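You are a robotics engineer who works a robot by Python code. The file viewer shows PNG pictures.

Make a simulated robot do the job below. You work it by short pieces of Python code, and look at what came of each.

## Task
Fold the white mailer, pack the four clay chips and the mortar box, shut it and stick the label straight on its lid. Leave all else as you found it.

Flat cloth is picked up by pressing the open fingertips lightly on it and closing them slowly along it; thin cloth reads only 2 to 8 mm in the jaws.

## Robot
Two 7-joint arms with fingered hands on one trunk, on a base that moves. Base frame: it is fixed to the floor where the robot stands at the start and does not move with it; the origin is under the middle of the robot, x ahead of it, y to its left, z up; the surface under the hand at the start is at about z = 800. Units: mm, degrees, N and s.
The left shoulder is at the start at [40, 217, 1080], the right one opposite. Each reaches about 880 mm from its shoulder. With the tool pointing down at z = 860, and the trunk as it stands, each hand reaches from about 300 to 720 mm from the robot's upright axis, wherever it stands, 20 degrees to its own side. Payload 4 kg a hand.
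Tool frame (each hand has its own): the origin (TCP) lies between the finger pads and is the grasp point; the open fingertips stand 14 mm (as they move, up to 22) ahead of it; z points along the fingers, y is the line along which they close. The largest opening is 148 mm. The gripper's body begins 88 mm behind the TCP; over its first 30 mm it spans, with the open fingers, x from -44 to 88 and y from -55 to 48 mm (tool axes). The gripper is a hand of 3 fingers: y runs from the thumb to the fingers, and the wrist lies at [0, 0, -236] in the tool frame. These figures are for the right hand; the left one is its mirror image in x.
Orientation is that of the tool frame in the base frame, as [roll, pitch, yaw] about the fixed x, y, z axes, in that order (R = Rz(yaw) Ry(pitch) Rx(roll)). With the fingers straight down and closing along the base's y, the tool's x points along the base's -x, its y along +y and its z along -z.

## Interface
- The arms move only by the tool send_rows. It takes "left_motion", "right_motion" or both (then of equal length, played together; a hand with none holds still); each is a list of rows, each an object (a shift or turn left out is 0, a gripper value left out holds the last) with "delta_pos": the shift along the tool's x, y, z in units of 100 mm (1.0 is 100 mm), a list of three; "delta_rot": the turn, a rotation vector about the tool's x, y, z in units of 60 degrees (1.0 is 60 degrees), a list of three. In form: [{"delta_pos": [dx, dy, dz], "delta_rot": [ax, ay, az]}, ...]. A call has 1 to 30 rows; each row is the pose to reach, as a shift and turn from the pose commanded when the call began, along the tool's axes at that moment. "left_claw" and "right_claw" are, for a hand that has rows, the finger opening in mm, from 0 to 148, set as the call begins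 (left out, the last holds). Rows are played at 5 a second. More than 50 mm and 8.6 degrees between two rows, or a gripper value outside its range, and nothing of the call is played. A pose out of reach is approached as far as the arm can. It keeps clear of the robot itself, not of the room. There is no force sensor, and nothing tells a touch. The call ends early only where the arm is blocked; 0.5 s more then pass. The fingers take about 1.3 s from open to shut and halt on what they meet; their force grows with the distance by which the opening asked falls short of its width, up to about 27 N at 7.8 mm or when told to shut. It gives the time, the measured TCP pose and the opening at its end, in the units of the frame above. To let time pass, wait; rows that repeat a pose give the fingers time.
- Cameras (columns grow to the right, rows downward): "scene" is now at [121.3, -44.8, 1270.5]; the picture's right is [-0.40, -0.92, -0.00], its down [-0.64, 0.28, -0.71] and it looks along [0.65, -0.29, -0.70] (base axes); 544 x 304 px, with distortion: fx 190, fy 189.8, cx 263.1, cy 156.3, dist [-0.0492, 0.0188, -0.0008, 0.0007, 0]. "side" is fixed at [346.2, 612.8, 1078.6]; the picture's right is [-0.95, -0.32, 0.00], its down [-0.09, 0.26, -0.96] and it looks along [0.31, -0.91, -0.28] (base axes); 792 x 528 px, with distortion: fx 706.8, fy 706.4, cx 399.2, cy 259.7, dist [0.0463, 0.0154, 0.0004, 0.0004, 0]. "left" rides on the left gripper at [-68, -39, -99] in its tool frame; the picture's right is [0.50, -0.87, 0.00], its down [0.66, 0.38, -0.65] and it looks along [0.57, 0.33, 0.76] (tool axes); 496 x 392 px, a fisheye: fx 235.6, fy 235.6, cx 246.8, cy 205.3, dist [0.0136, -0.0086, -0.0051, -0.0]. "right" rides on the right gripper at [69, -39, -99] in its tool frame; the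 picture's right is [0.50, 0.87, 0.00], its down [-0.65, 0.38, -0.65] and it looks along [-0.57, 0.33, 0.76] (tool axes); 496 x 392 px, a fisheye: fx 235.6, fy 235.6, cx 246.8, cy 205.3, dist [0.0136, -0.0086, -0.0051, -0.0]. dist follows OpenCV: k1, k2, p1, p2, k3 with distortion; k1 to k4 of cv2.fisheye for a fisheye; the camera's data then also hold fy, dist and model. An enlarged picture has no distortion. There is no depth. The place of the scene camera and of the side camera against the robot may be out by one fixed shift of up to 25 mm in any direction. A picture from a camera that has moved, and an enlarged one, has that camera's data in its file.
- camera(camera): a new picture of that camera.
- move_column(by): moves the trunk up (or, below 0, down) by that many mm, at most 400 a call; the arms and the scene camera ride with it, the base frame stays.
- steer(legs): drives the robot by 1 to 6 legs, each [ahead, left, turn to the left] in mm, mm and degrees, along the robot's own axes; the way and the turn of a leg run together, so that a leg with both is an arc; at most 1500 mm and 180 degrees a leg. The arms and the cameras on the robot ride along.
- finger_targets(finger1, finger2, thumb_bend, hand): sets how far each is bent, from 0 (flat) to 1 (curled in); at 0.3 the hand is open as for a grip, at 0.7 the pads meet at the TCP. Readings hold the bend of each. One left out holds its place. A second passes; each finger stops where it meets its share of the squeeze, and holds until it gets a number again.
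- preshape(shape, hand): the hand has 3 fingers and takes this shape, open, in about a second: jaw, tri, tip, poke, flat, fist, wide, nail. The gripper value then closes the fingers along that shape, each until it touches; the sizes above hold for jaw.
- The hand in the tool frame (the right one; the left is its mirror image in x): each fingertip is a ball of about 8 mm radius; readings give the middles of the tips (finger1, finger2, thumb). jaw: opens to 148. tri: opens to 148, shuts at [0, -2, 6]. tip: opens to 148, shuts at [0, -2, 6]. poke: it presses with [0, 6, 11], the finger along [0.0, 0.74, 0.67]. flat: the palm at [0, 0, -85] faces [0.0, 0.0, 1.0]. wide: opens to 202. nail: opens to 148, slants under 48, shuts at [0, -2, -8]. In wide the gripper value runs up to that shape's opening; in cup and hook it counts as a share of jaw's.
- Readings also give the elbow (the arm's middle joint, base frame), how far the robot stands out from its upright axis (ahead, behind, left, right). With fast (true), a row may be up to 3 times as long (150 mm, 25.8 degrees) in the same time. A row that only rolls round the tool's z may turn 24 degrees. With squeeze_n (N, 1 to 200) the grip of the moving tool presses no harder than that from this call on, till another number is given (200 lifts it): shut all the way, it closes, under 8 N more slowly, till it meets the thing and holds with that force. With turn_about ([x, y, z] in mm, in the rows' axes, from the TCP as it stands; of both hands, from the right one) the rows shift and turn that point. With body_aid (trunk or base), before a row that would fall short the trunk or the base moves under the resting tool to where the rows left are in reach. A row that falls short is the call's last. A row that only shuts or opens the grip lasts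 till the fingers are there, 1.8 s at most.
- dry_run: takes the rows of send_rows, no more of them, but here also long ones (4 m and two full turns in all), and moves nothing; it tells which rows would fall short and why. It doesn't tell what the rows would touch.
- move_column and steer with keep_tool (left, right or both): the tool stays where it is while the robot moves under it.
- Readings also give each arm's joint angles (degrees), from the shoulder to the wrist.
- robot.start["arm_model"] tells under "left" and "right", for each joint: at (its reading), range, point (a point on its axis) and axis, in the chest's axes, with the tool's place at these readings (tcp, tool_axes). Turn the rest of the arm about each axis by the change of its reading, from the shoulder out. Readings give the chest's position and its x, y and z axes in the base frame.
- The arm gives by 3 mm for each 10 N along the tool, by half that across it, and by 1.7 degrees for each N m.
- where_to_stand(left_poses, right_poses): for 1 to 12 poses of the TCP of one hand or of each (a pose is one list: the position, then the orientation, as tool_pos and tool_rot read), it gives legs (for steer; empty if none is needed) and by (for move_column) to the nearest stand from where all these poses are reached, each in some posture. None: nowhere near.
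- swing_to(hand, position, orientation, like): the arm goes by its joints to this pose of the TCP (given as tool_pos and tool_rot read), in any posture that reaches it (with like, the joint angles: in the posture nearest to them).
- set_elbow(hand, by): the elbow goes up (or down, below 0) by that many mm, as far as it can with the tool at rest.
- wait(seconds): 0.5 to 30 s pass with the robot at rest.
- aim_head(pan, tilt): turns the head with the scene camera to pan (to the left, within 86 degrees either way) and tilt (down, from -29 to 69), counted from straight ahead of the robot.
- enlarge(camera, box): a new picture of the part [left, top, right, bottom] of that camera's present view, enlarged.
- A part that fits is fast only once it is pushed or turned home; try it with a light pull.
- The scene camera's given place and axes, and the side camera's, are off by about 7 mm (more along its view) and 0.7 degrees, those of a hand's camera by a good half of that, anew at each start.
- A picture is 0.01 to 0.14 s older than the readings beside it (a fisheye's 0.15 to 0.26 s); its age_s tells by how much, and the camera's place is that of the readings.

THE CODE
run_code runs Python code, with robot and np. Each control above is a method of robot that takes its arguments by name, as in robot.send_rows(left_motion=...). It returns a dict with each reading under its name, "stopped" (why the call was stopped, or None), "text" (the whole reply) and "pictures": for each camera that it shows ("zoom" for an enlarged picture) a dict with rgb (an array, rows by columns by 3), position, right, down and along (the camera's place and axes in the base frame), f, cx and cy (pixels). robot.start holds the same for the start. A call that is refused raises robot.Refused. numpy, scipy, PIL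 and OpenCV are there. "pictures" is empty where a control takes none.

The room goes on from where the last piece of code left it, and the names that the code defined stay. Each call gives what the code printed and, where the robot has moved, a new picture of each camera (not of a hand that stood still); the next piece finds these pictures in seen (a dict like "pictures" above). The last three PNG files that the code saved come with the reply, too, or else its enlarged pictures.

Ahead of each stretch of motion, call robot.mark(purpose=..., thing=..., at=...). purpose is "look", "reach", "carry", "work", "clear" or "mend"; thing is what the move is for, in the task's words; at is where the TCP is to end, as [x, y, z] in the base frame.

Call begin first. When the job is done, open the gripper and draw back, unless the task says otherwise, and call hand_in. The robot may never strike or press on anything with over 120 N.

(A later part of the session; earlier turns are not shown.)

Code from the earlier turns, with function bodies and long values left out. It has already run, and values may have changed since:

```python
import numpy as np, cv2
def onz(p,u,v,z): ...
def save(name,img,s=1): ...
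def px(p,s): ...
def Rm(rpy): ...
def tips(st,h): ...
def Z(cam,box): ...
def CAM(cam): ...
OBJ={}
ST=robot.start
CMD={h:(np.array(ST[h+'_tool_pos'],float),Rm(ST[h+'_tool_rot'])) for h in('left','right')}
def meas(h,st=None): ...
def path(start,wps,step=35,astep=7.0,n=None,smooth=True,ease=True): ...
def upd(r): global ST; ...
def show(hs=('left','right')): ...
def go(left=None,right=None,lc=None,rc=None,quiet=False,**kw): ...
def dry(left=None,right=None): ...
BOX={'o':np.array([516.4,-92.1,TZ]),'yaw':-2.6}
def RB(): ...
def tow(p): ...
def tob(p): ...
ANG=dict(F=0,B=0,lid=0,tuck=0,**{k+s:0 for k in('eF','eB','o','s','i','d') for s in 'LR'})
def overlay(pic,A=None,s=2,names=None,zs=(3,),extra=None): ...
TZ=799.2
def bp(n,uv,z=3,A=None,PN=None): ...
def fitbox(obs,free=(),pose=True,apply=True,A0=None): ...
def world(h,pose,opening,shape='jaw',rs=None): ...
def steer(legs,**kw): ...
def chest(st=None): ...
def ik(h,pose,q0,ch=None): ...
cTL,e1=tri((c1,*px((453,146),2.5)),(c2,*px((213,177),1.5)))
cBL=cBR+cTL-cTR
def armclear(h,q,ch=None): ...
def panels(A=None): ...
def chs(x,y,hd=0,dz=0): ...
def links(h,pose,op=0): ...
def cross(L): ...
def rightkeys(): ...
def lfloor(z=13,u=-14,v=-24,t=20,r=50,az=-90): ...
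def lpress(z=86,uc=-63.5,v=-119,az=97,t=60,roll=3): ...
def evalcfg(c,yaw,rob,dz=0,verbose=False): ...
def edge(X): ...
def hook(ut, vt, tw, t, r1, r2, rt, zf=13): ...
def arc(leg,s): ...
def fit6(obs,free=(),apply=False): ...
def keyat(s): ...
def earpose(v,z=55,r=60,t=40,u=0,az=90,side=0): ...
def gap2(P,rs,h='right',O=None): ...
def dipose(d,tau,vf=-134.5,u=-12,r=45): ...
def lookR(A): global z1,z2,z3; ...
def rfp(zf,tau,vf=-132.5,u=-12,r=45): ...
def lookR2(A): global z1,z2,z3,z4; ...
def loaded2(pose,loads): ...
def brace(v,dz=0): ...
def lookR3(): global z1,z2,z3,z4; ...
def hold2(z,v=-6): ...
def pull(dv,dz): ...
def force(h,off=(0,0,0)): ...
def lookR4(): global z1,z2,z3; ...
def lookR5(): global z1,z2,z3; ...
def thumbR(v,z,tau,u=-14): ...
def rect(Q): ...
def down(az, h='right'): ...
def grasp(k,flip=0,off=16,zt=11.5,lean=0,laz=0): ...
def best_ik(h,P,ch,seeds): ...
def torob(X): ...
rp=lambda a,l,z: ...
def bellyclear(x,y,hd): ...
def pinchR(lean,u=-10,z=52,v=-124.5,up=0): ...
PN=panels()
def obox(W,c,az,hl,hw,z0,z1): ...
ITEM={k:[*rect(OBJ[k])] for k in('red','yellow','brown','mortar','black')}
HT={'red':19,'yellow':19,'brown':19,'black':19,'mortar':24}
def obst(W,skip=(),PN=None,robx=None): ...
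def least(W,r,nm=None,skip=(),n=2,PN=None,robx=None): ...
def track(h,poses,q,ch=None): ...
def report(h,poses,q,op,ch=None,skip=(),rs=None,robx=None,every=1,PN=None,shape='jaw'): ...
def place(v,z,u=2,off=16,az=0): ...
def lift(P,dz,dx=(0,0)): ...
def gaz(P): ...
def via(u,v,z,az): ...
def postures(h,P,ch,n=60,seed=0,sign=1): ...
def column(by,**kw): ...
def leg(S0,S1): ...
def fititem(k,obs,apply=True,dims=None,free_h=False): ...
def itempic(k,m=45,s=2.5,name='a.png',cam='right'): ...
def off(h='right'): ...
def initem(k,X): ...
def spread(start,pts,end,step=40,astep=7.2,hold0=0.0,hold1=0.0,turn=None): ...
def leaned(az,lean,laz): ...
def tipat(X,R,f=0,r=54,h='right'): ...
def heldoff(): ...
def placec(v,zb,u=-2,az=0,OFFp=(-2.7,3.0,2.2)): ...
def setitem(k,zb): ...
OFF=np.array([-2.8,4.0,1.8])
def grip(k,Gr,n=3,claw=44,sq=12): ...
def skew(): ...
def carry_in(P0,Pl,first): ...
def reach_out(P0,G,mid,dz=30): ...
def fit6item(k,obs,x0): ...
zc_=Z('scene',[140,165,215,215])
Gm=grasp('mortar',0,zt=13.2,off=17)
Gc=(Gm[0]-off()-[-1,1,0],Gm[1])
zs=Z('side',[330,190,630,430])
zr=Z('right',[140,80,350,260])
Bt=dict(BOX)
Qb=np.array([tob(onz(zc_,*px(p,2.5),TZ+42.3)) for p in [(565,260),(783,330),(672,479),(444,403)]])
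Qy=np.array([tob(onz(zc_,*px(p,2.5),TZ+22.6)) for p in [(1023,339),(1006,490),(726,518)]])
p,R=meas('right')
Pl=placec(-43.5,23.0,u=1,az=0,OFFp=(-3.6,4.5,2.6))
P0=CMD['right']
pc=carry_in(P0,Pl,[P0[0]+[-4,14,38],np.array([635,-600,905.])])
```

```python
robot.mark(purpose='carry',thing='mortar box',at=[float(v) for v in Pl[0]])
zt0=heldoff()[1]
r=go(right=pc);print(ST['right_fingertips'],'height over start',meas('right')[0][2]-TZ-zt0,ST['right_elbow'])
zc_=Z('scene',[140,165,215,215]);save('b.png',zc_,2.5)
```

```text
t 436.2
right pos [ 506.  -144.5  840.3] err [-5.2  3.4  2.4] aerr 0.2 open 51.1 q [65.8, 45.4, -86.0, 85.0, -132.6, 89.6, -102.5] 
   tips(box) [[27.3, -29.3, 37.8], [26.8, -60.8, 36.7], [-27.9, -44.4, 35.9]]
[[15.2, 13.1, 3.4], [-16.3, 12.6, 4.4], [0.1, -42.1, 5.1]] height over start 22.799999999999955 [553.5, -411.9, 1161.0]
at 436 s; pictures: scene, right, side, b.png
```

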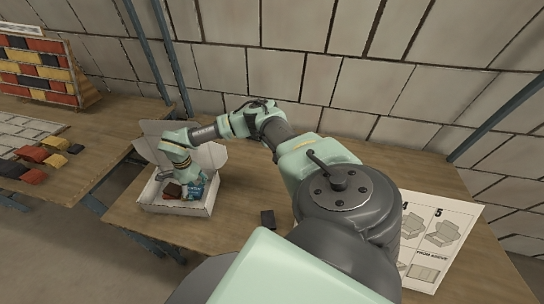

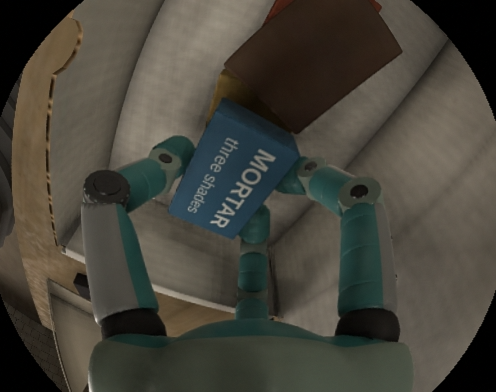

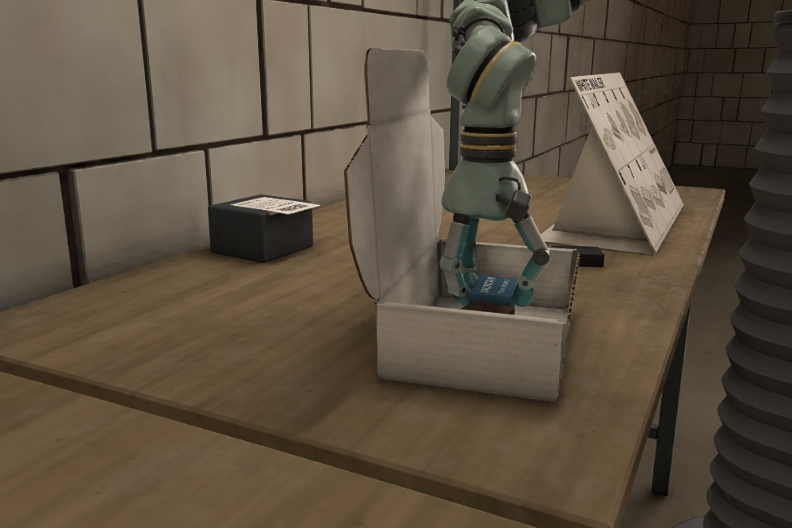

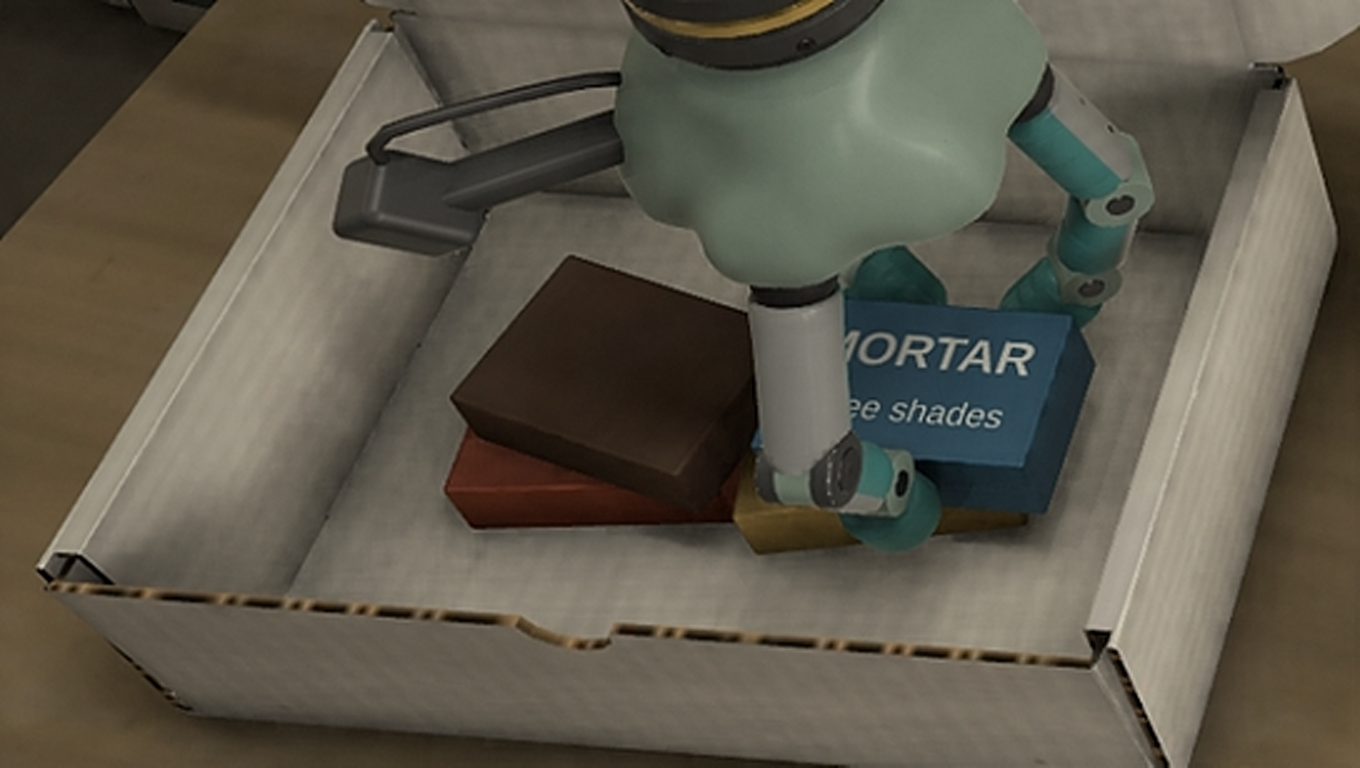

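```python
setitem('mortar',22.7)
A90={'dL':90,'dR':90,'lid':90,'tuck':90,'B':90,'F':90}
for n,uv in(('dL',[(221,177),(281,177),(160,130)]),('tuck',[(309.5,0),(377,0)]),('lid',[(152,0),(309.5,0)]),('F',[(-153.3,50)]),('iL',PN['iL'][1]),('sL',PN['sL'][1])):
    for z in(0,3): print(n,z,bp(n,uv,z,A=A90).round(1).tolist())
zs=Z('side',[345,230,450,330]);save('a.png',zs,1.5)
zc2=Z('scene',[195,160,230,182]);save('b.png',zc2,2.5)
```

```text
mortar box [ -0.5 -44.5  47.7]
dL 0 [[12.0, 115.5, 9.0], [-48.2, 115.5, 9.0], [73.3, 115.5, 56.2]]
dL 3 [[12.0, 112.4, 9.0], [-48.2, 112.4, 9.0], [73.3, 112.4, 56.2]]
tuck 0 [[-78.3, 0.0, 72.8], [-78.3, 0.0, 5.0]]
tuck 3 [[-75.3, 0.0, 72.8], [-75.3, 0.0, 5.0]]
lid 0 [[81.3, 0.0, 74.3], [-76.8, 0.0, 74.3]]
lid 3 [[81.3, 0.0, 71.3], [-76.8, 0.0, 71.3]]
F 0 [-82.8, 50.2, 74.1]
F 3 [-79.8, 50.2, 74.1]
iL 0 [[-78.8, 117.1, 74.2], [-75.8, 117.1, 3.1], [75.8, 117.1, 3.1], [78.8, 117.1, 74.2]]
iL 3 [[-78.8, 120.1, 74.2], [-75.8, 120.1, 3.1], [75.8, 120.1, 3.1], [78.8, 120.1, 74.2]]
sL 0 [[-78.8, 125.1, 75.7], [-78.8, 118.6, 75.7], [78.8, 118.6, 75.7], [78.8, 125.1, 75.7]]
sL 3 [[-78.8, 125.1, 72.7], [-78.8, 118.6, 72.7], [78.8, 118.6, 72.7], [78.8, 125.1, 72.7]]
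at 436 s; pictures: a.png, b.png
```

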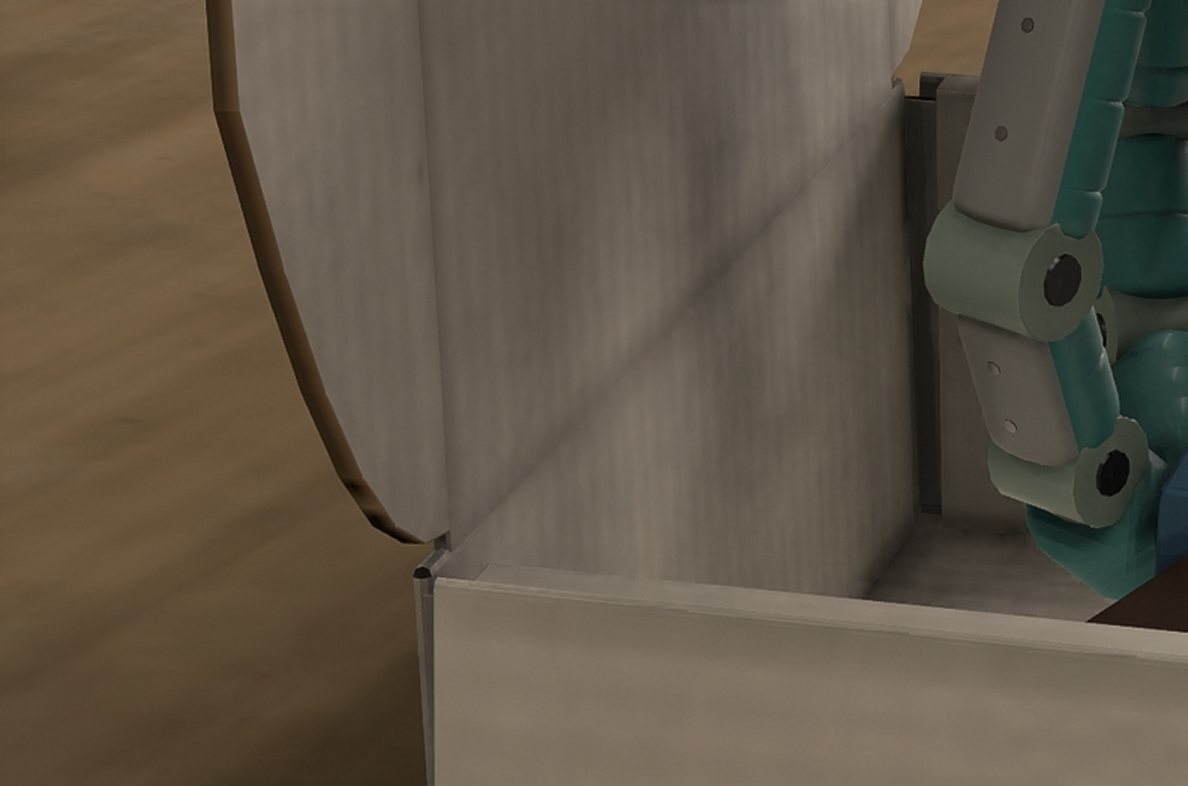

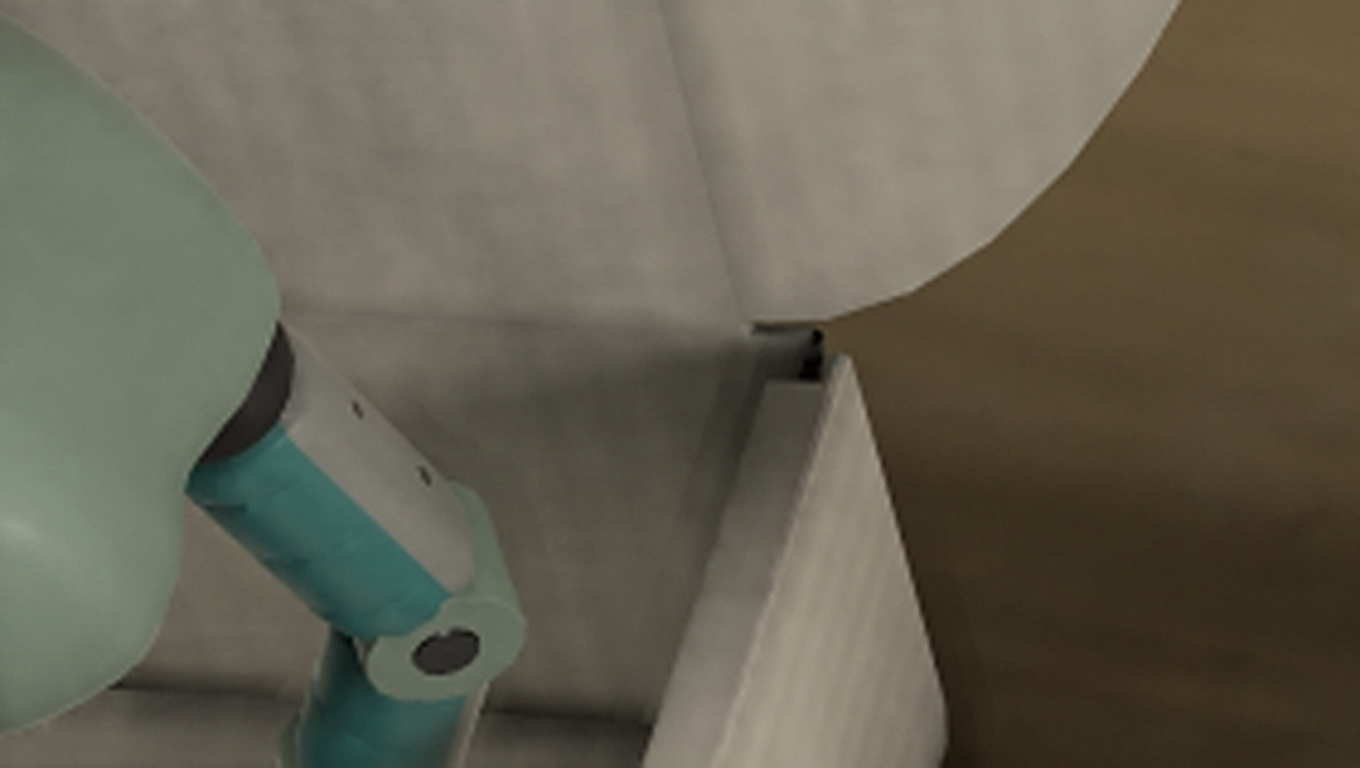

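```python
ANG.update(lid=0.3)
def pframe(n,A):
    T=panels(A)[n][0];return T,RB()@T[:3,:3]
def flappinch(h,al,lid,tau=25,s=118,d=42,thumb_in=True,back=0,piv=0,dlid=0):
    """pinch on a dust flap; piv: the hand lags the flap's turn by this; dlid: the hand lags the lid's turn by this"""
    g=1 if h=='left' else -1;n='dL' if g>0 else 'dR'
    X=tow(bp(n,(152+s,g*(113.5+d)),1.5,A={n:al,'lid':lid}));_,Rp=pframe(n,{n:al-piv,'lid':lid-dlid})
    es,ed,en=Rp[:,0],Rp[:,1]*g,Rp[:,2];z=-(np.cos(np.radians(tau))*es+np.sin(np.radians(tau))*ed);y=-en if thumb_in else en
    R=np.stack([np.cross(y,z),y,z],1);return (X-R@np.array([0,-3.3,6.+back]),R)
def tuckpt(lid,be,d=62,off=10.5,v=20,B=None):
    A={'lid':lid,'tuck':be};
    if B: A['B']=B
    return tow(bp('tuck',(309.5+d,v),-off,A=A))
def labelpinch(c,az,gam,thumb_below=True,dep=16):
    a=np.radians(az);e=np.array([np.cos(a),np.sin(a),0]);z=np.cos(np.radians(gam))*e-np.sin(np.radians(gam))*np.array([0,0,1.]);y=np.cross(np.cross(z,[0,0,1.]),z);y/=np.linalg.norm(y)
    if not thumb_below: y=-y
    R=np.stack([np.cross(y,z),y,z],1);return (np.array(c)-e*(56-dep)-R@np.array([0,-3,6.]),R)
Gk=grasp('black',1,zt=13,off=17);print('black az',gaz(Gk))
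Lc=OBJ['label'].mean(0);Laz=rect(OBJ['label'])[1]-180;print(Lc,Laz)
def standtest(S,dz,verbose=False):
    ch=chs(*S,dz);s='%s dz%d belly %d'%(S,dz,bellyclear(*S))
    seq={'right':[('black',Gk),('put',place(38,55,0)),('f0',flappinch('right',0,0)),('f90',flappinch('right',92,0)),('f35',flappinch('right',92,40,dlid=5)),('stop',(tow([125,20,60]),down(-60))),('lab',labelpinch(Lc,Laz,30)),('stick',labelpinch(tow([0,0,78]),BOX['yaw'],30))],
         'left':[('f0',flappinch('left',0,0)),('f90',flappinch('left',92,0)),('f35',flappinch('left',92,40,dlid=5)),('t0',(tuckpt(40,0)-[82,0,-6],down(60))),('t1',(tuckpt(76,100,45)-[82,0,-6],down(60)))]}
    for h in seq:
        q=np.array([70,55,-90,105,-130,90,-60.]) if h=='right' else np.array([70,50,-90,105,-120,100,60.]);s+='\n   '+h[0];prev=None
        for n,P in seq[h]:
            for Pk in (path(prev,[P],step=80,astep=25)[::3] if prev else [])+[P]: q,e=ik(h,Pk,q,ch)
            prev=P;s+=' | %s j4 %d j6 %d j7 %d%s'%(n,q[3],q[5],q[6],' E%d'%e if e>1 else '')
            if h=='right' and n in('black','lab'): s+=' c%d'%armclear(h,q,ch)['card']
    print(s)
for S,dz in (((-20,-130,3),190),((-20,-130,3),80),((10,-160,8),80)): standtest(S,dz)
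```

```text
black az -74.09642140966847
[ 867.8 -340.7  874. ] -13.329305792678781
(-20, -130, 3) dz190 belly 85
   r | black j4 99 j6 77 j7 -79 c19 | put j4 64 j6 86 j7 -137 | f0 j4 65 j6 82 j7 -171 E9 | f90 j4 102 j6 95 j7 -38 | f35 j4 124 j6 88 j7 36 E44 | stop j4 10 j6 81 j7 -112 E11 | lab j4 10 j6 22 j7 -90 E10 c168 | stick j4 108 j6 97 j7 -52 E38
   l | f0 j4 57 j6 110 j7 171 | f90 j4 2 j6 163 j7 171 E188 | f35 j4 2 j6 104 j7 171 E261 | t0 j4 2 j6 163 j7 171 E161 | t1 j4 2 j6 163 j7 171 E171
(-20, -130, 3) dz80 belly 85
   r | black j4 109 j6 92 j7 -83 c15 | put j4 73 j6 96 j7 -138 | f0 j4 66 j6 93 j7 -171 E10 | f90 j4 102 j6 100 j7 -43 | f35 j4 136 j6 84 j7 42 E21 | stop j4 18 j6 94 j7 -114 | lab j4 43 j6 38 j7 -84 c117 | stick j4 124 j6 95 j7 -41 E13
   l | f0 j4 58 j6 120 j7 171 | f90 j4 2 j6 163 j7 171 E164 | f35 j4 2 j6 163 j7 171 E275 | t0 j4 33 j6 163 j7 171 E155 | t1 j4 2 j6 163 j7 171 E183
(10, -160, 8) dz80 belly 47
   r | black j4 121 j6 92 j7 -73 c9 | put j4 82 j6 97 j7 -128 | f0 j4 78 j6 99 j7 -164 | f90 j4 111 j6 117 j7 -44 | f35 j4 142 j6 93 j7 51 E16 | stop j4 48 j6 82 j7 -90 | lab j4 65 j6 50 j7 -69 c102 | stick j4 126 j6 106 j7 -43 E11
   l | f0 j4 61 j6 120 j7 170 | f90 j4 2 j6 163 j7 171 E162 | f35 j4 2 j6 163 j7 171 E276 | t0 j4 40 j6 163 j7 171 E161 | t1 j4 4 j6 163 j7 171 E197
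at 436 s; pictures: none, as the robot has not moved
```

```python
def flapseq(h,ti,tau=25,piv0=0,piv1=0,dl=5,phi=40):
    out=[flappinch(h,a,0,tau,thumb_in=ti,piv=piv0+(piv1-piv0)*a/92) for a in (0,23,46,69,92)]
    return out+[flappinch(h,92,p,tau,thumb_in=ti,piv=piv1,dlid=dl*p/phi) for p in (phi/2,phi)]
for S,dz in (((-20,-130,3),80),((-60,-130,3),80),((-20,-130,3),190)):
    ch=chs(*S,dz);print(S,dz)
    for h,ti,q in(('right',True,[90,30,-100,70,-100,90,-150]),('right',False,[90,30,-100,70,-100,90,20]),('left',False,[90,30,-100,70,-100,90,-10])):
        Q=track(h,flapseq(h,ti,piv0=-12,piv1=12),q,ch)
        print('  ',h,ti,' '.join(str(Q[i][0].round().astype(int).tolist())+('E%d'%Q[i][1] if Q[i][1]>1 else '') for i in(0,4,6)))
```

```text
(-20, -130, 3) 80
   right True [96, 33, -93, 69, -93, 92, -160] [99, 32, -92, 103, -129, 97, -56] [126, 4, -147, 136, -164, 77, 31]E30
   right False [96, 34, -92, 71, -94, 92, 22] [98, 31, -92, 103, -130, 97, 125] [110, 26, -122, 135, -164, 92, 172]E38
   left False [96, 34, -92, 70, -94, 93, 19] [98, 32, -91, 103, -130, 97, 122] [111, 28, -124, 136, -164, 89, 172]E37
(-60, -130, 3) 80
   right True [96, 26, -94, 52, -93, 97, -172] [98, 29, -93, 93, -127, 94, -62] [124, 9, -146, 129, -164, 72, 24]E26
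   right False [96, 27, -94, 55, -93, 96, 11] [98, 28, -92, 93, -127, 94, 118] [110, 27, -124, 129, -164, 85, 172]E31
   left False [96, 26, -94, 53, -93, 97, 8] [98, 29, -92, 92, -127, 94, 116] [110, 28, -125, 129, -164, 82, 172]E31
(-20, -130, 3) 190
   right True [85, 33, -93, 68, -95, 82, -159] [84, 32, -92, 103, -141, 92, -52] [109, 1, -147, 125, -164, 82, 25]E53
   right False [85, 34, -92, 71, -95, 81, 23] [84, 31, -91, 103, -142, 92, 128] [98, 23, -127, 124, -164, 84, 172]E64
   left False [85, 34, -92, 69, -96, 83, 20] [83, 32, -91, 103, -142, 92, 126] [99, 25, -128, 124, -164, 81, 172]E64
at 436 s; pictures: none, as the robot has not moved
```

```python
def fp(h,al,lid,w,s=120,d=44,back=0,thumb_in=True):
    """pinch on a dust flap; w=(forward, outward) lean of the wrist in degrees from upright (box frame)"""
    g=1 if h=='left' else -1;n='dL' if g>0 else 'dR';A={n:al,'lid':lid}
    X=tow(bp(n,(152+s,g*(113.5+d)),1.5,A=A));en=pframe(n,A)[1][:,2]
    f,o=np.radians(w);z=-(RB()@np.array([-np.sin(f)*np.cos(o),g*np.sin(o),np.cos(f)*np.cos(o)]))
    y=-en if thumb_in else en;mis=np.degrees(np.arcsin(y@z));y=y-z*(y@z);y/=np.linalg.norm(y)
    R=np.stack([np.cross(y,z),y,z],1);return (X-R@np.array([0,-3.3,6.+back]),R),mis
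for S,dz in (((-30,-125,3),60),((-30,-125,3),0),((-70,-125,3),60)):
    ch=chs(*S,dz);print(S,dz)
    for we in ((45,15),(40,25),(32,25),(45,28),(55,28),(25,30)):
        keys=[(0,0,(10,35)),(46,0,(18,30)),(92,0,(20,we[1]-3)),(92,20,((20+we[0])/2,we[1])),(92,41,we)]
        Ps=[fp('right',*k)[0] for k in keys];Q=track('right',Ps,[96,30,-93,65,-93,92,-155],ch)
        PN_=panels({'dR':92,'dL':92,'lid':41});W,r,nm=world('right',Ps[-1],0,rs=[13,13,13]);W2,r2,_=world('right',Ps[-1],0,rs=[28,28,28])
        print('  ',we,[int(fp('right',*k)[1]) for k in keys],Q[0][0].round().astype(int)[[3,6]],Q[-1][0].round().astype(int),'E%d'%Q[-1][1],least(W,r,nm,('dR',),2,PN_,robx=S),'| open',least(W2,r2,nm,('dR',),1,PN_,robx=S))
```

```text
(-30, -125, 3) 60
   (45, 15) [11, -7, -12, -15, -15] [  75 -167] [ 102   43 -113  137 -164   77   -5] E4 tuck:cam=11 lid:f0_2=19 | open tuck:cam=11
   (40, 25) [11, -7, -22, -25, -25] [  75 -167] [  75   52  -79  134 -152   75  -31] E0 lid:f0_2=19 tuck:cam=22 | open lid:f0_2=15
   (32, 25) [11, -7, -22, -25, -24] [  75 -167] [  79   51  -79  129 -140   76  -34] E0 lid:f0_2=18 tuck:palm=18 | open lid:f0_2=15
   (45, 28) [11, -7, -25, -28, -28] [  75 -167] [  70   54  -76  135 -157   70  -31] E0 lid:f0_2=19 tuck:cam=24 | open lid:f0_2=14
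   (55, 28) [11, -7, -25, -28, -28] [  75 -167] [  42   49  -47  137 -164   76  -52] E9 lid:f0_2=20 tuck:cam=29 | open lid:tip0=14
   (25, 30) [11, -7, -27, -30, -29] [  75 -167] [  79   52  -77  123 -125   71  -41] E0 tuck:f2_0=16 lid:f0_2=19 | open tuck:f2_0=14
(-30, -125, 3) 0
   (45, 15) [11, -7, -12, -15, -15] [  72 -168] [  93   46  -87  138 -159   94  -25] E0 tuck:cam=11 lid:f0_2=19 | open tuck:cam=11
   (40, 25) [11, -7, -22, -25, -25] [  72 -168] [  86   52  -79  134 -143   78  -31] E0 lid:f0_2=19 tuck:cam=22 | open lid:f0_2=15
   (32, 25) [11, -7, -22, -25, -24] [  72 -168] [  89   51  -79  128 -131   79  -36] E0 lid:f0_2=18 tuck:palm=18 | open lid:f0_2=15
   (45, 28) [11, -7, -25, -28, -28] [  72 -168] [  81   54  -77  136 -148   73  -31] E0 lid:f0_2=19 tuck:cam=24 | open lid:f0_2=14
   (55, 28) [11, -7, -25, -28, -28] [  72 -168] [  73   55  -73  141 -164   75  -31] E0 lid:f0_2=20 tuck:cam=29 | open lid:tip0=14
   (25, 30) [11, -7, -27, -30, -29] [  72 -168] [  88   52  -78  122 -118   75  -43] E0 tuck:f2_0=16 lid:f0_2=19 | open tuck:f2_0=14
(-70, -125, 3) 60
   (45, 15) [11, -7, -12, -15, -15] [  63 -172] [  86   45  -92  130 -164   83  -24] E0 tuck:cam=11 lid:f0_2=19 | open tuck:cam=11
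   (40, 25) [11, -7, -22, -25, -25] [  63 -172] [  75   50  -78  125 -148   72  -36] E0 lid:f0_2=19 tuck:cam=22 | open lid:f0_2=15
   (32, 25) [11, -7, -22, -25, -24] [  63 -172] [  79   48  -79  120 -136   73  -40] E0 lid:f0_2=18 tuck:palm=18 | open lid:f0_2=15
   (45, 28) [11, -7, -25, -28, -28] [  63 -172] [  70   52  -75  127 -152   66  -36] E0 lid:f0_2=19 tuck:cam=24 | open lid:f0_2=14
   (55, 28) [11, -7, -25, -28, -28] [  63 -172] [  49   48  -53  130 -164   71  -49] E2 lid:f0_2=20 tuck:cam=29 | open lid:tip0=14
   (25, 30) [11, -7, -27, -30, -29] [  63 -172] [  79   49  -77  113 -121   70  -48] E0 tuck:f2_0=16 lid:f0_2=19 | open tuck:f2_0=14
at 436 s; pictures: none, as the robot has not moved
```

```python
P0=CMD['right'];Rwait=(np.array([452,-345,905.]),down(-55))
pr=[P0]+spread(P0,[P0[0]+[0,0,42],tow([6,-75,112]),tow([-18,-170,116])],Rwait,step=42,hold0=0.3);print(len(pr))
q=report('right',[(p[0]+OFF,p[1]) for p in pr],ST['right_joint angles'],84,chest(),('table','base'))
S0_=np.array(ST['robot x, y, heading']);S2=np.array([-4,-125,3.]);L_=leg(S0_,S2);print(L_)
def arcpose(S0,L,s):
    th=L[2]*s;t=np.radians(th/2);k=np.sin(t)/t if abs(t)>1e-9 else 1;d=Rm([0,0,S0[2]+th/2])@np.array([L[0]*s*k,L[1]*s*k,0]);return (S0[0]+d[0],S0[1]+d[1],S0[2]+th)
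rb=[arcpose(S0_,L_,s) for s in np.linspace(0.1,1,10)];print([int(bellyclear(*b)) for b in rb])
ch=[chs(*b,190) for b in rb]+[chs(*S2,z) for z in(130,70,20)];rb+=[tuple(S2)]*3
q=report('right',[Rwait]*13,q,84,ch,robx=rb,every=2)
Gk=grasp('black',1,zt=13.5,off=17,lean=2,laz=106)
pk=path(Rwait,[lift(Gk,45),Gk],step=35);q=report('right',pk,q,96,ch[-1],('table','black'),robx=tuple(S2))
pl_,Rl_=meas('left');pl_=(pl_-[S0_[0],S0_[1],0])@Rm([0,0,S0_[2]]);print('left at end',Rm([0,0,S2[2]])@pl_+[S2[0],S2[1],-170])
```

```text
13
0 [ 508 -144  840] [  66   45  -86   83 -132   89 -104] e0 elb z 1155 | mortar:tip2=3 iR:f1_1=9 | arm tuck=19
1 [ 508 -144  853] [  67   46  -86   84 -132   91 -104] e0 elb z 1162 | mortar:tip2=3 iR:f1_1=12 | arm tuck=20
2 [ 508 -144  868] [  69   46  -86   86 -132   92 -104] e0 elb z 1171 | mortar:tip2=10 iR:f1_2=15 | arm tuck=23
3 [ 508 -145  886] [  71   47  -86   88 -131   95 -104] e0 elb z 1181 | iR:f1_2=21 sR:f1_2=21 | arm tuck=30
4 [ 498 -165  911] [  72   51  -86   96 -132   98  -99] e0 elb z 1193 | iR:tip1=23 sR:tip1=23 | arm tuck=48
5 [ 490 -196  915] [  71   55  -85  103 -134   99  -90] e0 elb z 1194 | oR:tip1=30 sR:tip1=30 | arm tuck=61
6 [ 483 -235  917] [  68   60  -83  112 -135   99  -80] e0 elb z 1195 | sR:tip2=27 iR:tip2=28 | arm tuck=77
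7 [ 476 -268  917] [  66   65  -82  118 -136   99  -71] e0 elb z 1197 | oR:tip0=30 sR:tip0=30 | arm tuck=95
8 [ 469 -292  916] [  63   68  -81  123 -137   99  -61] e0 elb z 1198 | oR:tip2=44 sR:tip2=44 | arm card=96
9 [ 463 -310  914] [  61   70  -80  127 -139   98  -52] e0 elb z 1198 | oR:tip2=53 sR:tip2=53 | arm card=97
10 [ 458 -324  912] [  59   71  -79  129 -140   98  -44] e0 elb z 1198 | oR:tip2=60 sR:tip2=60 | arm card=97
11 [ 453 -334  910] [  57   72  -78  131 -140   97  -36] e0 elb z 1198 | oR:tip2=64 sR:tip2=64 | arm card=96
12 [ 449 -341  907] [  55   73  -78  132 -141   97  -29] e0 elb z 1196 | oR:f2_2=66 sR:f2_2=66 | arm card=95
[198.05027815740826, 330.3512744311244, -62.3]
[59, 68, 75, 82, 87, 89, 86, 82, 77, 70]
0 [ 452 -345  905] [  56   71  -79  129 -141   97  -36] e0 elb z 1195 | oR:f2_2=69 sR:f2_2=69 | arm card=80
2 [ 452 -345  905] [  60   66  -81  124 -140   98  -50] e0 elb z 1191 | oR:f2_2=69 sR:f2_2=69 | arm card=55
4 [ 452 -345  905] [  64   62  -83  119 -139   99  -63] e0 elb z 1188 | oR:f2_2=69 sR:f2_2=69 | arm card=46
6 [ 452 -345  905] [  67   56  -86  115 -138   99  -74] e0 elb z 1187 | oR:f2_2=69 sR:f2_2=69 | arm card=54
8 [ 452 -345  905] [  70   51  -88  111 -137   98  -85] e0 elb z 1187 | oR:f2_2=69 sR:f2_2=69 | arm card=71
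10 [ 452 -345  905] [  78   50  -88  113 -132  105  -91] e0 elb z 1161 | oR:f2_2=69 sR:f2_2=69 | arm card=68
12 [ 452 -345  905] [  92   50  -85  114 -125  117  -97] e0 elb z 1114 | oR:f2_2=69 sR:f2_2=69 | arm card=48
0 [ 445 -376  904] [  92   55  -86  116 -125  117  -97] e0 elb z 1113 | card:f1_1=88 oR:f2_2=91 | arm card=59
1 [ 437 -414  898] [  92   61  -86  117 -126  116  -97] e0 elb z 1110 | card:f1_1=52 dR:cam=107 | arm card=58
2 [ 430 -448  884] [  90   66  -87  117 -128  115  -96] e0 elb z 1104 | card:f1_1=21 dR:cam=129 | arm card=48
3 [ 427 -462  866] [  87   68  -87  117 -129  113  -91] e0 elb z 1096 | card:f1_1=10 dR:cam=139 | arm card=36
4 [ 427 -462  843] [  84   67  -87  117 -130  109  -88] e0 elb z 1086 | card:f1_1=11 dR:cam=138 | arm card=27
5 [ 427 -462  819] [  81   67  -88  117 -131  106  -87] e0 elb z 1076 | card:f1_1=17 dR:cam=138 | arm card=19
left at end [ 319.3  181.6 1005.3]
at 436 s; pictures: none, as the robot has not moved
```

```python
Rwait=(np.array([455,-325,955.]),down(-55))
pr=[P0]+spread(P0,[P0[0]+[0,0,42],tow([6,-72,112]),tow([-16,-160,142])],Rwait,step=42,hold0=0.3)
robot.mark(purpose='clear',thing='mortar box',at=[float(v) for v in Rwait[0]])
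r=go(right=pr,rc=84);print(ST['right_elbow'])
q=report('right',[Rwait]*10,ST['right_joint angles'],84,ch[:10],robx=rb[:10],every=2)
zc_=Z('scene',[140,165,215,215]);save('b.png',zc_,2.5)
```

```text
t 440.1
right pos [ 452.6 -321.9  957.5] err [-2.4  3.1  2.5] aerr 0.4 open 85.0 q [61.8, 71.7, -73.8, 133.5, -138.0, 106.6, -32.8] 
   tips(box) [[3.4, -217.4, 151.7], [-69.8, -263.5, 151.8], [-74.3, -175.9, 152.8]]
[589.8, -568.9, 1215.3]
0 [ 455 -325  955] [  63   69  -75  130 -138  106  -40] e0 elb z 1208 | dR:f0_1=75 oR:tip2=84 | arm card=99
2 [ 455 -325  955] [  67   65  -78  125 -137  107  -53] e0 elb z 1205 | dR:f0_1=75 oR:tip2=84 | arm card=71
4 [ 455 -325  955] [  70   60  -80  120 -137  107  -65] e0 elb z 1205 | dR:f0_1=75 oR:tip2=84 | arm card=62
6 [ 455 -325  955] [  73   54  -83  116 -136  107  -76] e0 elb z 1206 | dR:f0_1=75 oR:tip2=84 | arm card=75
8 [ 455 -325  955] [  75   49  -85  113 -135  106  -86] e0 elb z 1208 | dR:f0_1=75 oR:tip2=84 | arm card=95
9 [ 455 -325  955] [  76   47  -87  112 -135  106  -90] e0 elb z 1209 | dR:f0_1=75 oR:tip2=84 | arm card=104
at 440 s; pictures: scene, right, side, b.png
```

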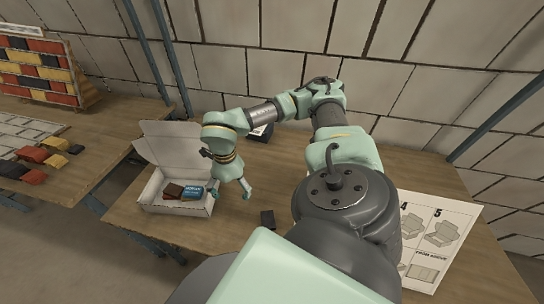

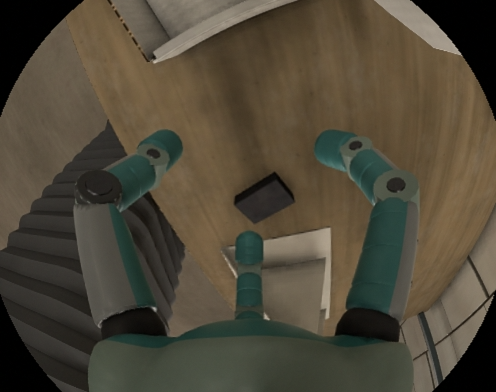

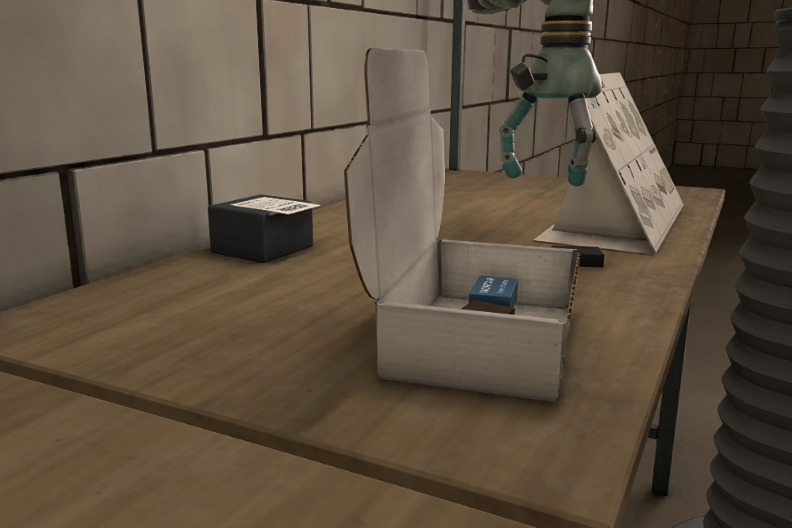

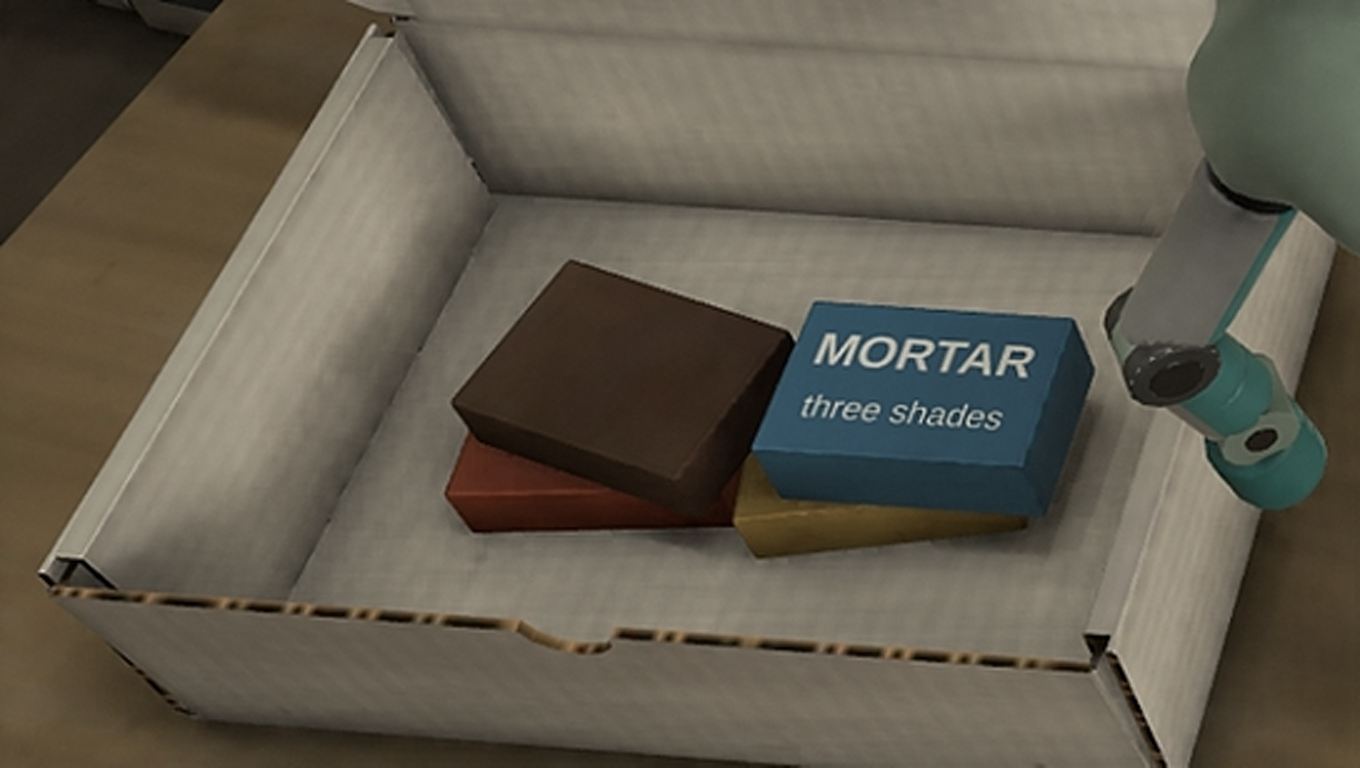

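```python
zk=Z('right',[205,160,345,290]);save('a.png',overlay(zk,s=2.5,names=['none'],extra=np.vstack([OBJ['black'],cBL,cBL*0.8+cTL*0.2,cBL*0.6+cTL*0.4])))
robot.mark(purpose='reach',thing='black clay chip (step to the front of the mailer)',at=[float(v) for v in meas('right')[0]])
steer([leg(np.array(ST['robot x, y, heading']),S2)],keep_tool='right')
upd(robot.aim_head(pan=-4,tilt=46))
column(-160,keep_tool='right')
show();print(ST['right_elbow'],ST['left_elbow'],'belly',bellyclear(*ST['robot x, y, heading']))
ps=CAM('scene');save('b.png',overlay(ps,s=2.5,names=['F','oL','oR','lid','dL','dR','tuck'],extra=OBJ['black']))
```

```text
steer None [-0.3, -124.3, 2.8] 449.3
column None [3.1, -122.2, 1111.3] 453.9
left pos [ 325.1  179.8 1015.4] err [-2.8  0.5  0. ] aerr 0.2 open 44.0 q [117.6, 63.5, -92.9, 130.0, -108.7, 122.2, -29.2] 
   tips(box) [[-139.2, 314.7, 209.9], [-181.2, 283.8, 210.5], [-135.1, 262.7, 210.3]]
right pos [ 455.6 -324.5  958.1] err [-2.8  2.8  2.7] aerr 0.3 open 85.0 q [96.2, 47.2, -82.5, 113.3, -124.0, 122.6, -97.1] 
   tips(box) [[6.3, -220.5, 152.5], [-67.2, -266.1, 152.4], [-71.1, -178.5, 153.3]]
[329.9, -574.6, 1145.6] [181.7, 415.0, 1199.6] belly 67.23083299155006
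at 454 s; pictures: scene, left, side, a.png, b.png
```

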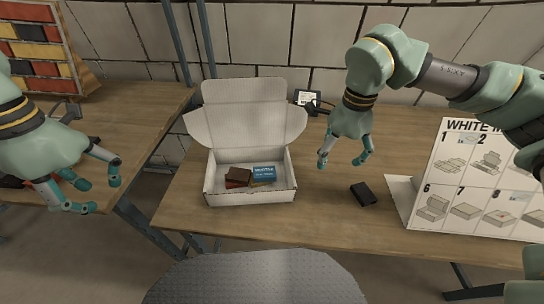

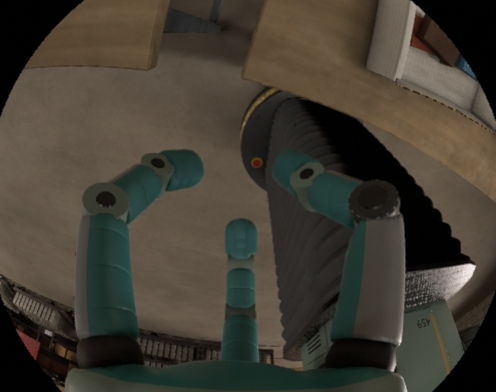

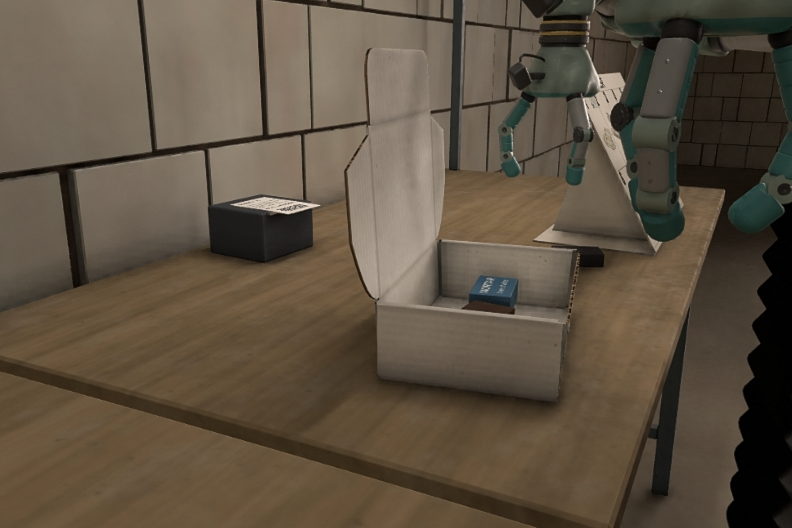

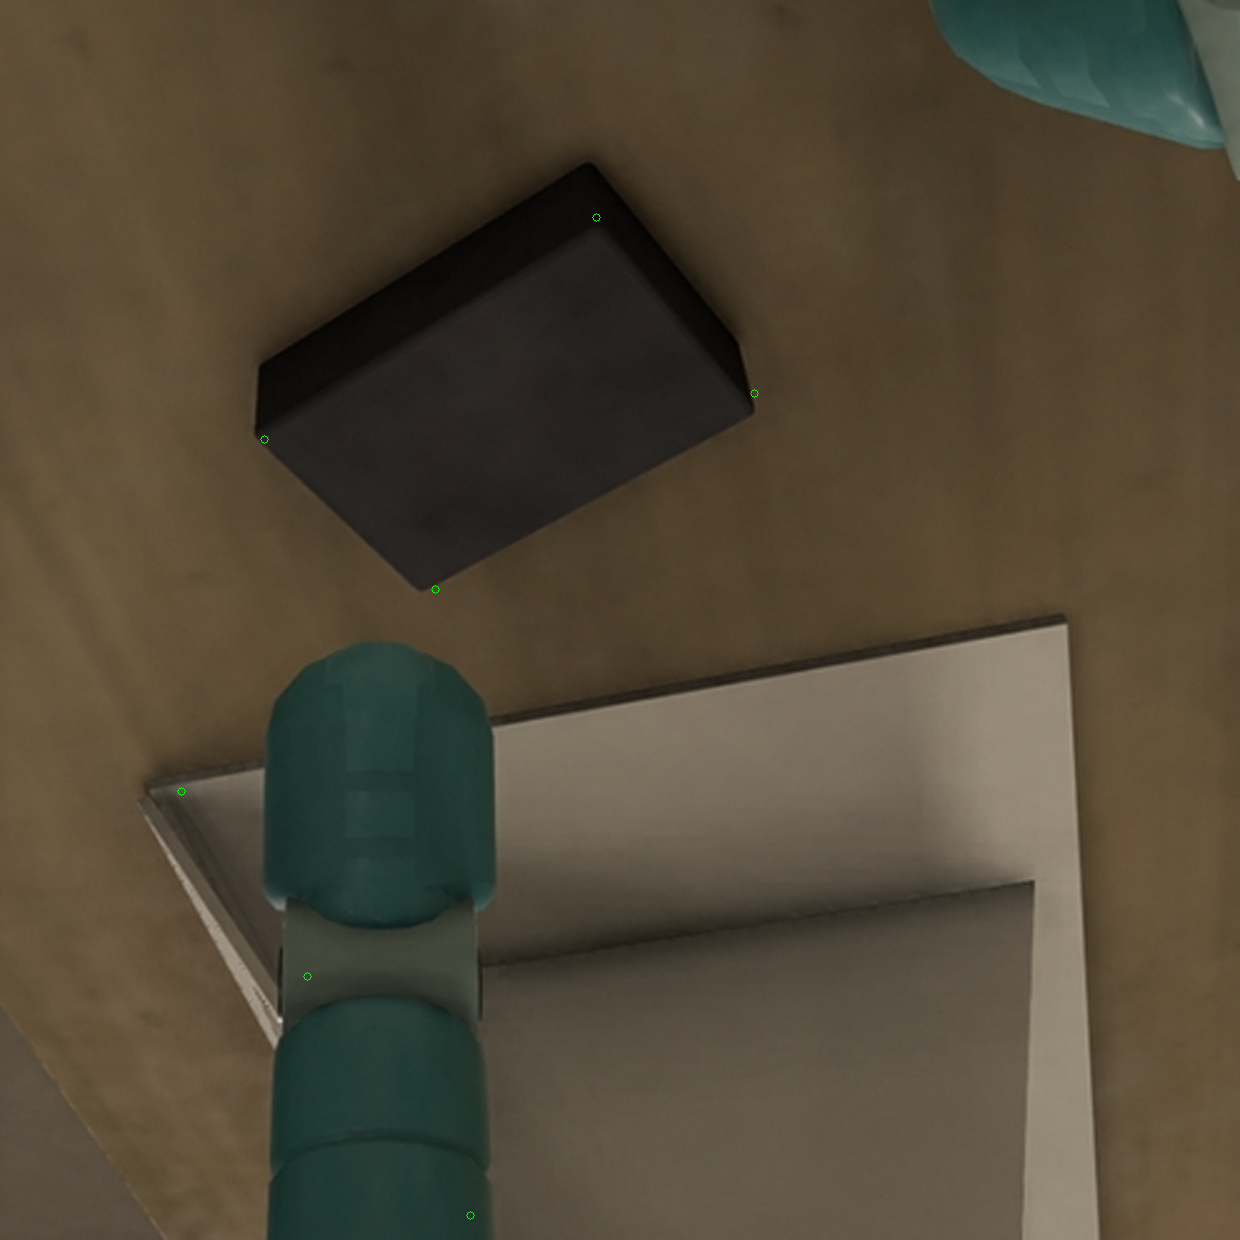

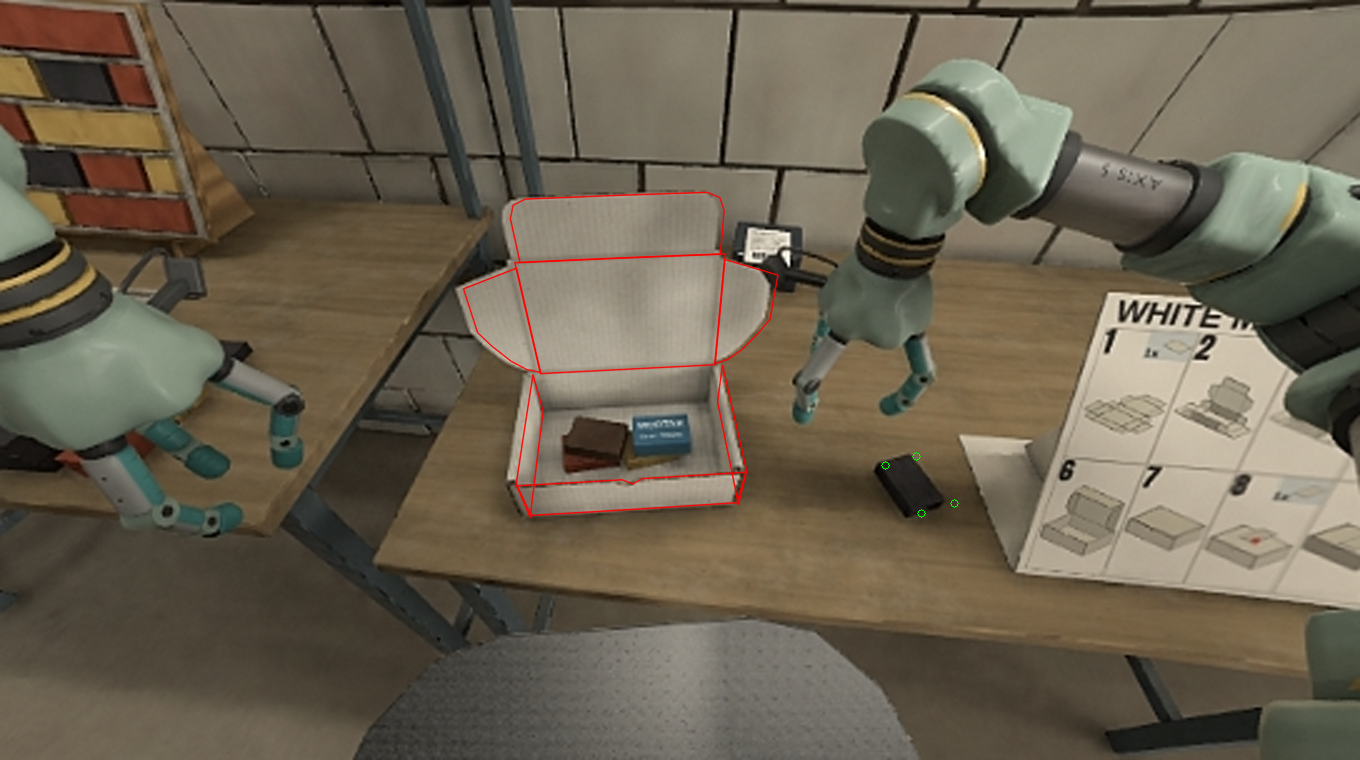

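```python
fititem('black',[(zk,2.5,p,1) for p in [(599,227),(757,410),(421,592),(254,434)]]+[(zk,2.5,p,0) for p in [(590,160),(260,366),(739,342)]],free_h=True)
print('card foot',onz(zk,*px((143,797),2.5),TZ+4).round(1),'plate',onz(zk,*px((1067,622),2.5),TZ+3).round(1),cBL,cTL)
z1=Z('scene',[400,110,460,236]);save('a.png',z1,2);z2=Z('side',[555,60,665,260]);save('b.png',z2,1.5)
HT['black']=19.5
Gk=grasp('black',1,zt=13.3,off=17,lean=1.5,laz=106);OFF=np.array([-2.8,2.8,2.0])
pk=path(meas('right'),[lift(Gk,75,(12,18)),lift(Gk,32,(7,6)),Gk],step=30);q=report('right',pk,ST['right_joint angles'],92,chest(),('table',))
```

```text
black [0, 1, 2, 3, 4, 7, 5] centre [ 421.1 -447.2] shift [-1.3 -1.2] az 12.7 (15.9) dims [69.5 47.2 -0.2] res 0.3
card foot [ 307.9 -523.   803.2] plate [ 497.7 -554.1  802.2] [ 315.8 -525.5  802.8] [ 463.9 -540.5 1063.9]
0 [ 453 -345  956] [  96   50  -83  113 -124  122  -98] e0 elb z 1143 | dR:f0_1=91 oR:tip2=94 | arm card=75
1 [ 450 -369  950] [  96   54  -83  114 -125  122  -98] e0 elb z 1139 | card:f1_1=99 dR:cam=101 | arm card=77
2 [ 447 -395  940] [  94   58  -84  115 -126  122  -97] e0 elb z 1133 | card:f1_1=76 dR:cam=102 | arm card=80
3 [ 443 -420  923] [  92   61  -84  115 -127  120  -94] e0 elb z 1124 | card:f1_1=53 black:tip1=91 | arm card=70
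4 [ 439 -440  903] [  89   64  -84  115 -129  118  -90] e0 elb z 1114 | card:f1_1=36 black:tip1=71 | arm card=55
5 [ 435 -451  880] [  86   66  -84  116 -130  114  -88] e0 elb z 1103 | card:f1_1=25 black:tip1=49 | arm card=43
6 [ 432 -457  854] [  82   67  -85  116 -130  110  -87] e0 elb z 1093 | card:f1_1=19 black:tip2=25 | arm card=30
7 [ 429 -461  835] [  80   67  -85  116 -131  107  -86] e0 elb z 1085 | black:tip2=9 card:f1_1=16 | arm card=23
8 [ 425 -464  819] [  77   68  -85  116 -131  105  -85] e0 elb z 1079 | black:tip2=5 card:f1_1=15 | arm card=18
at 454 s; pictures: a.png, b.png
```

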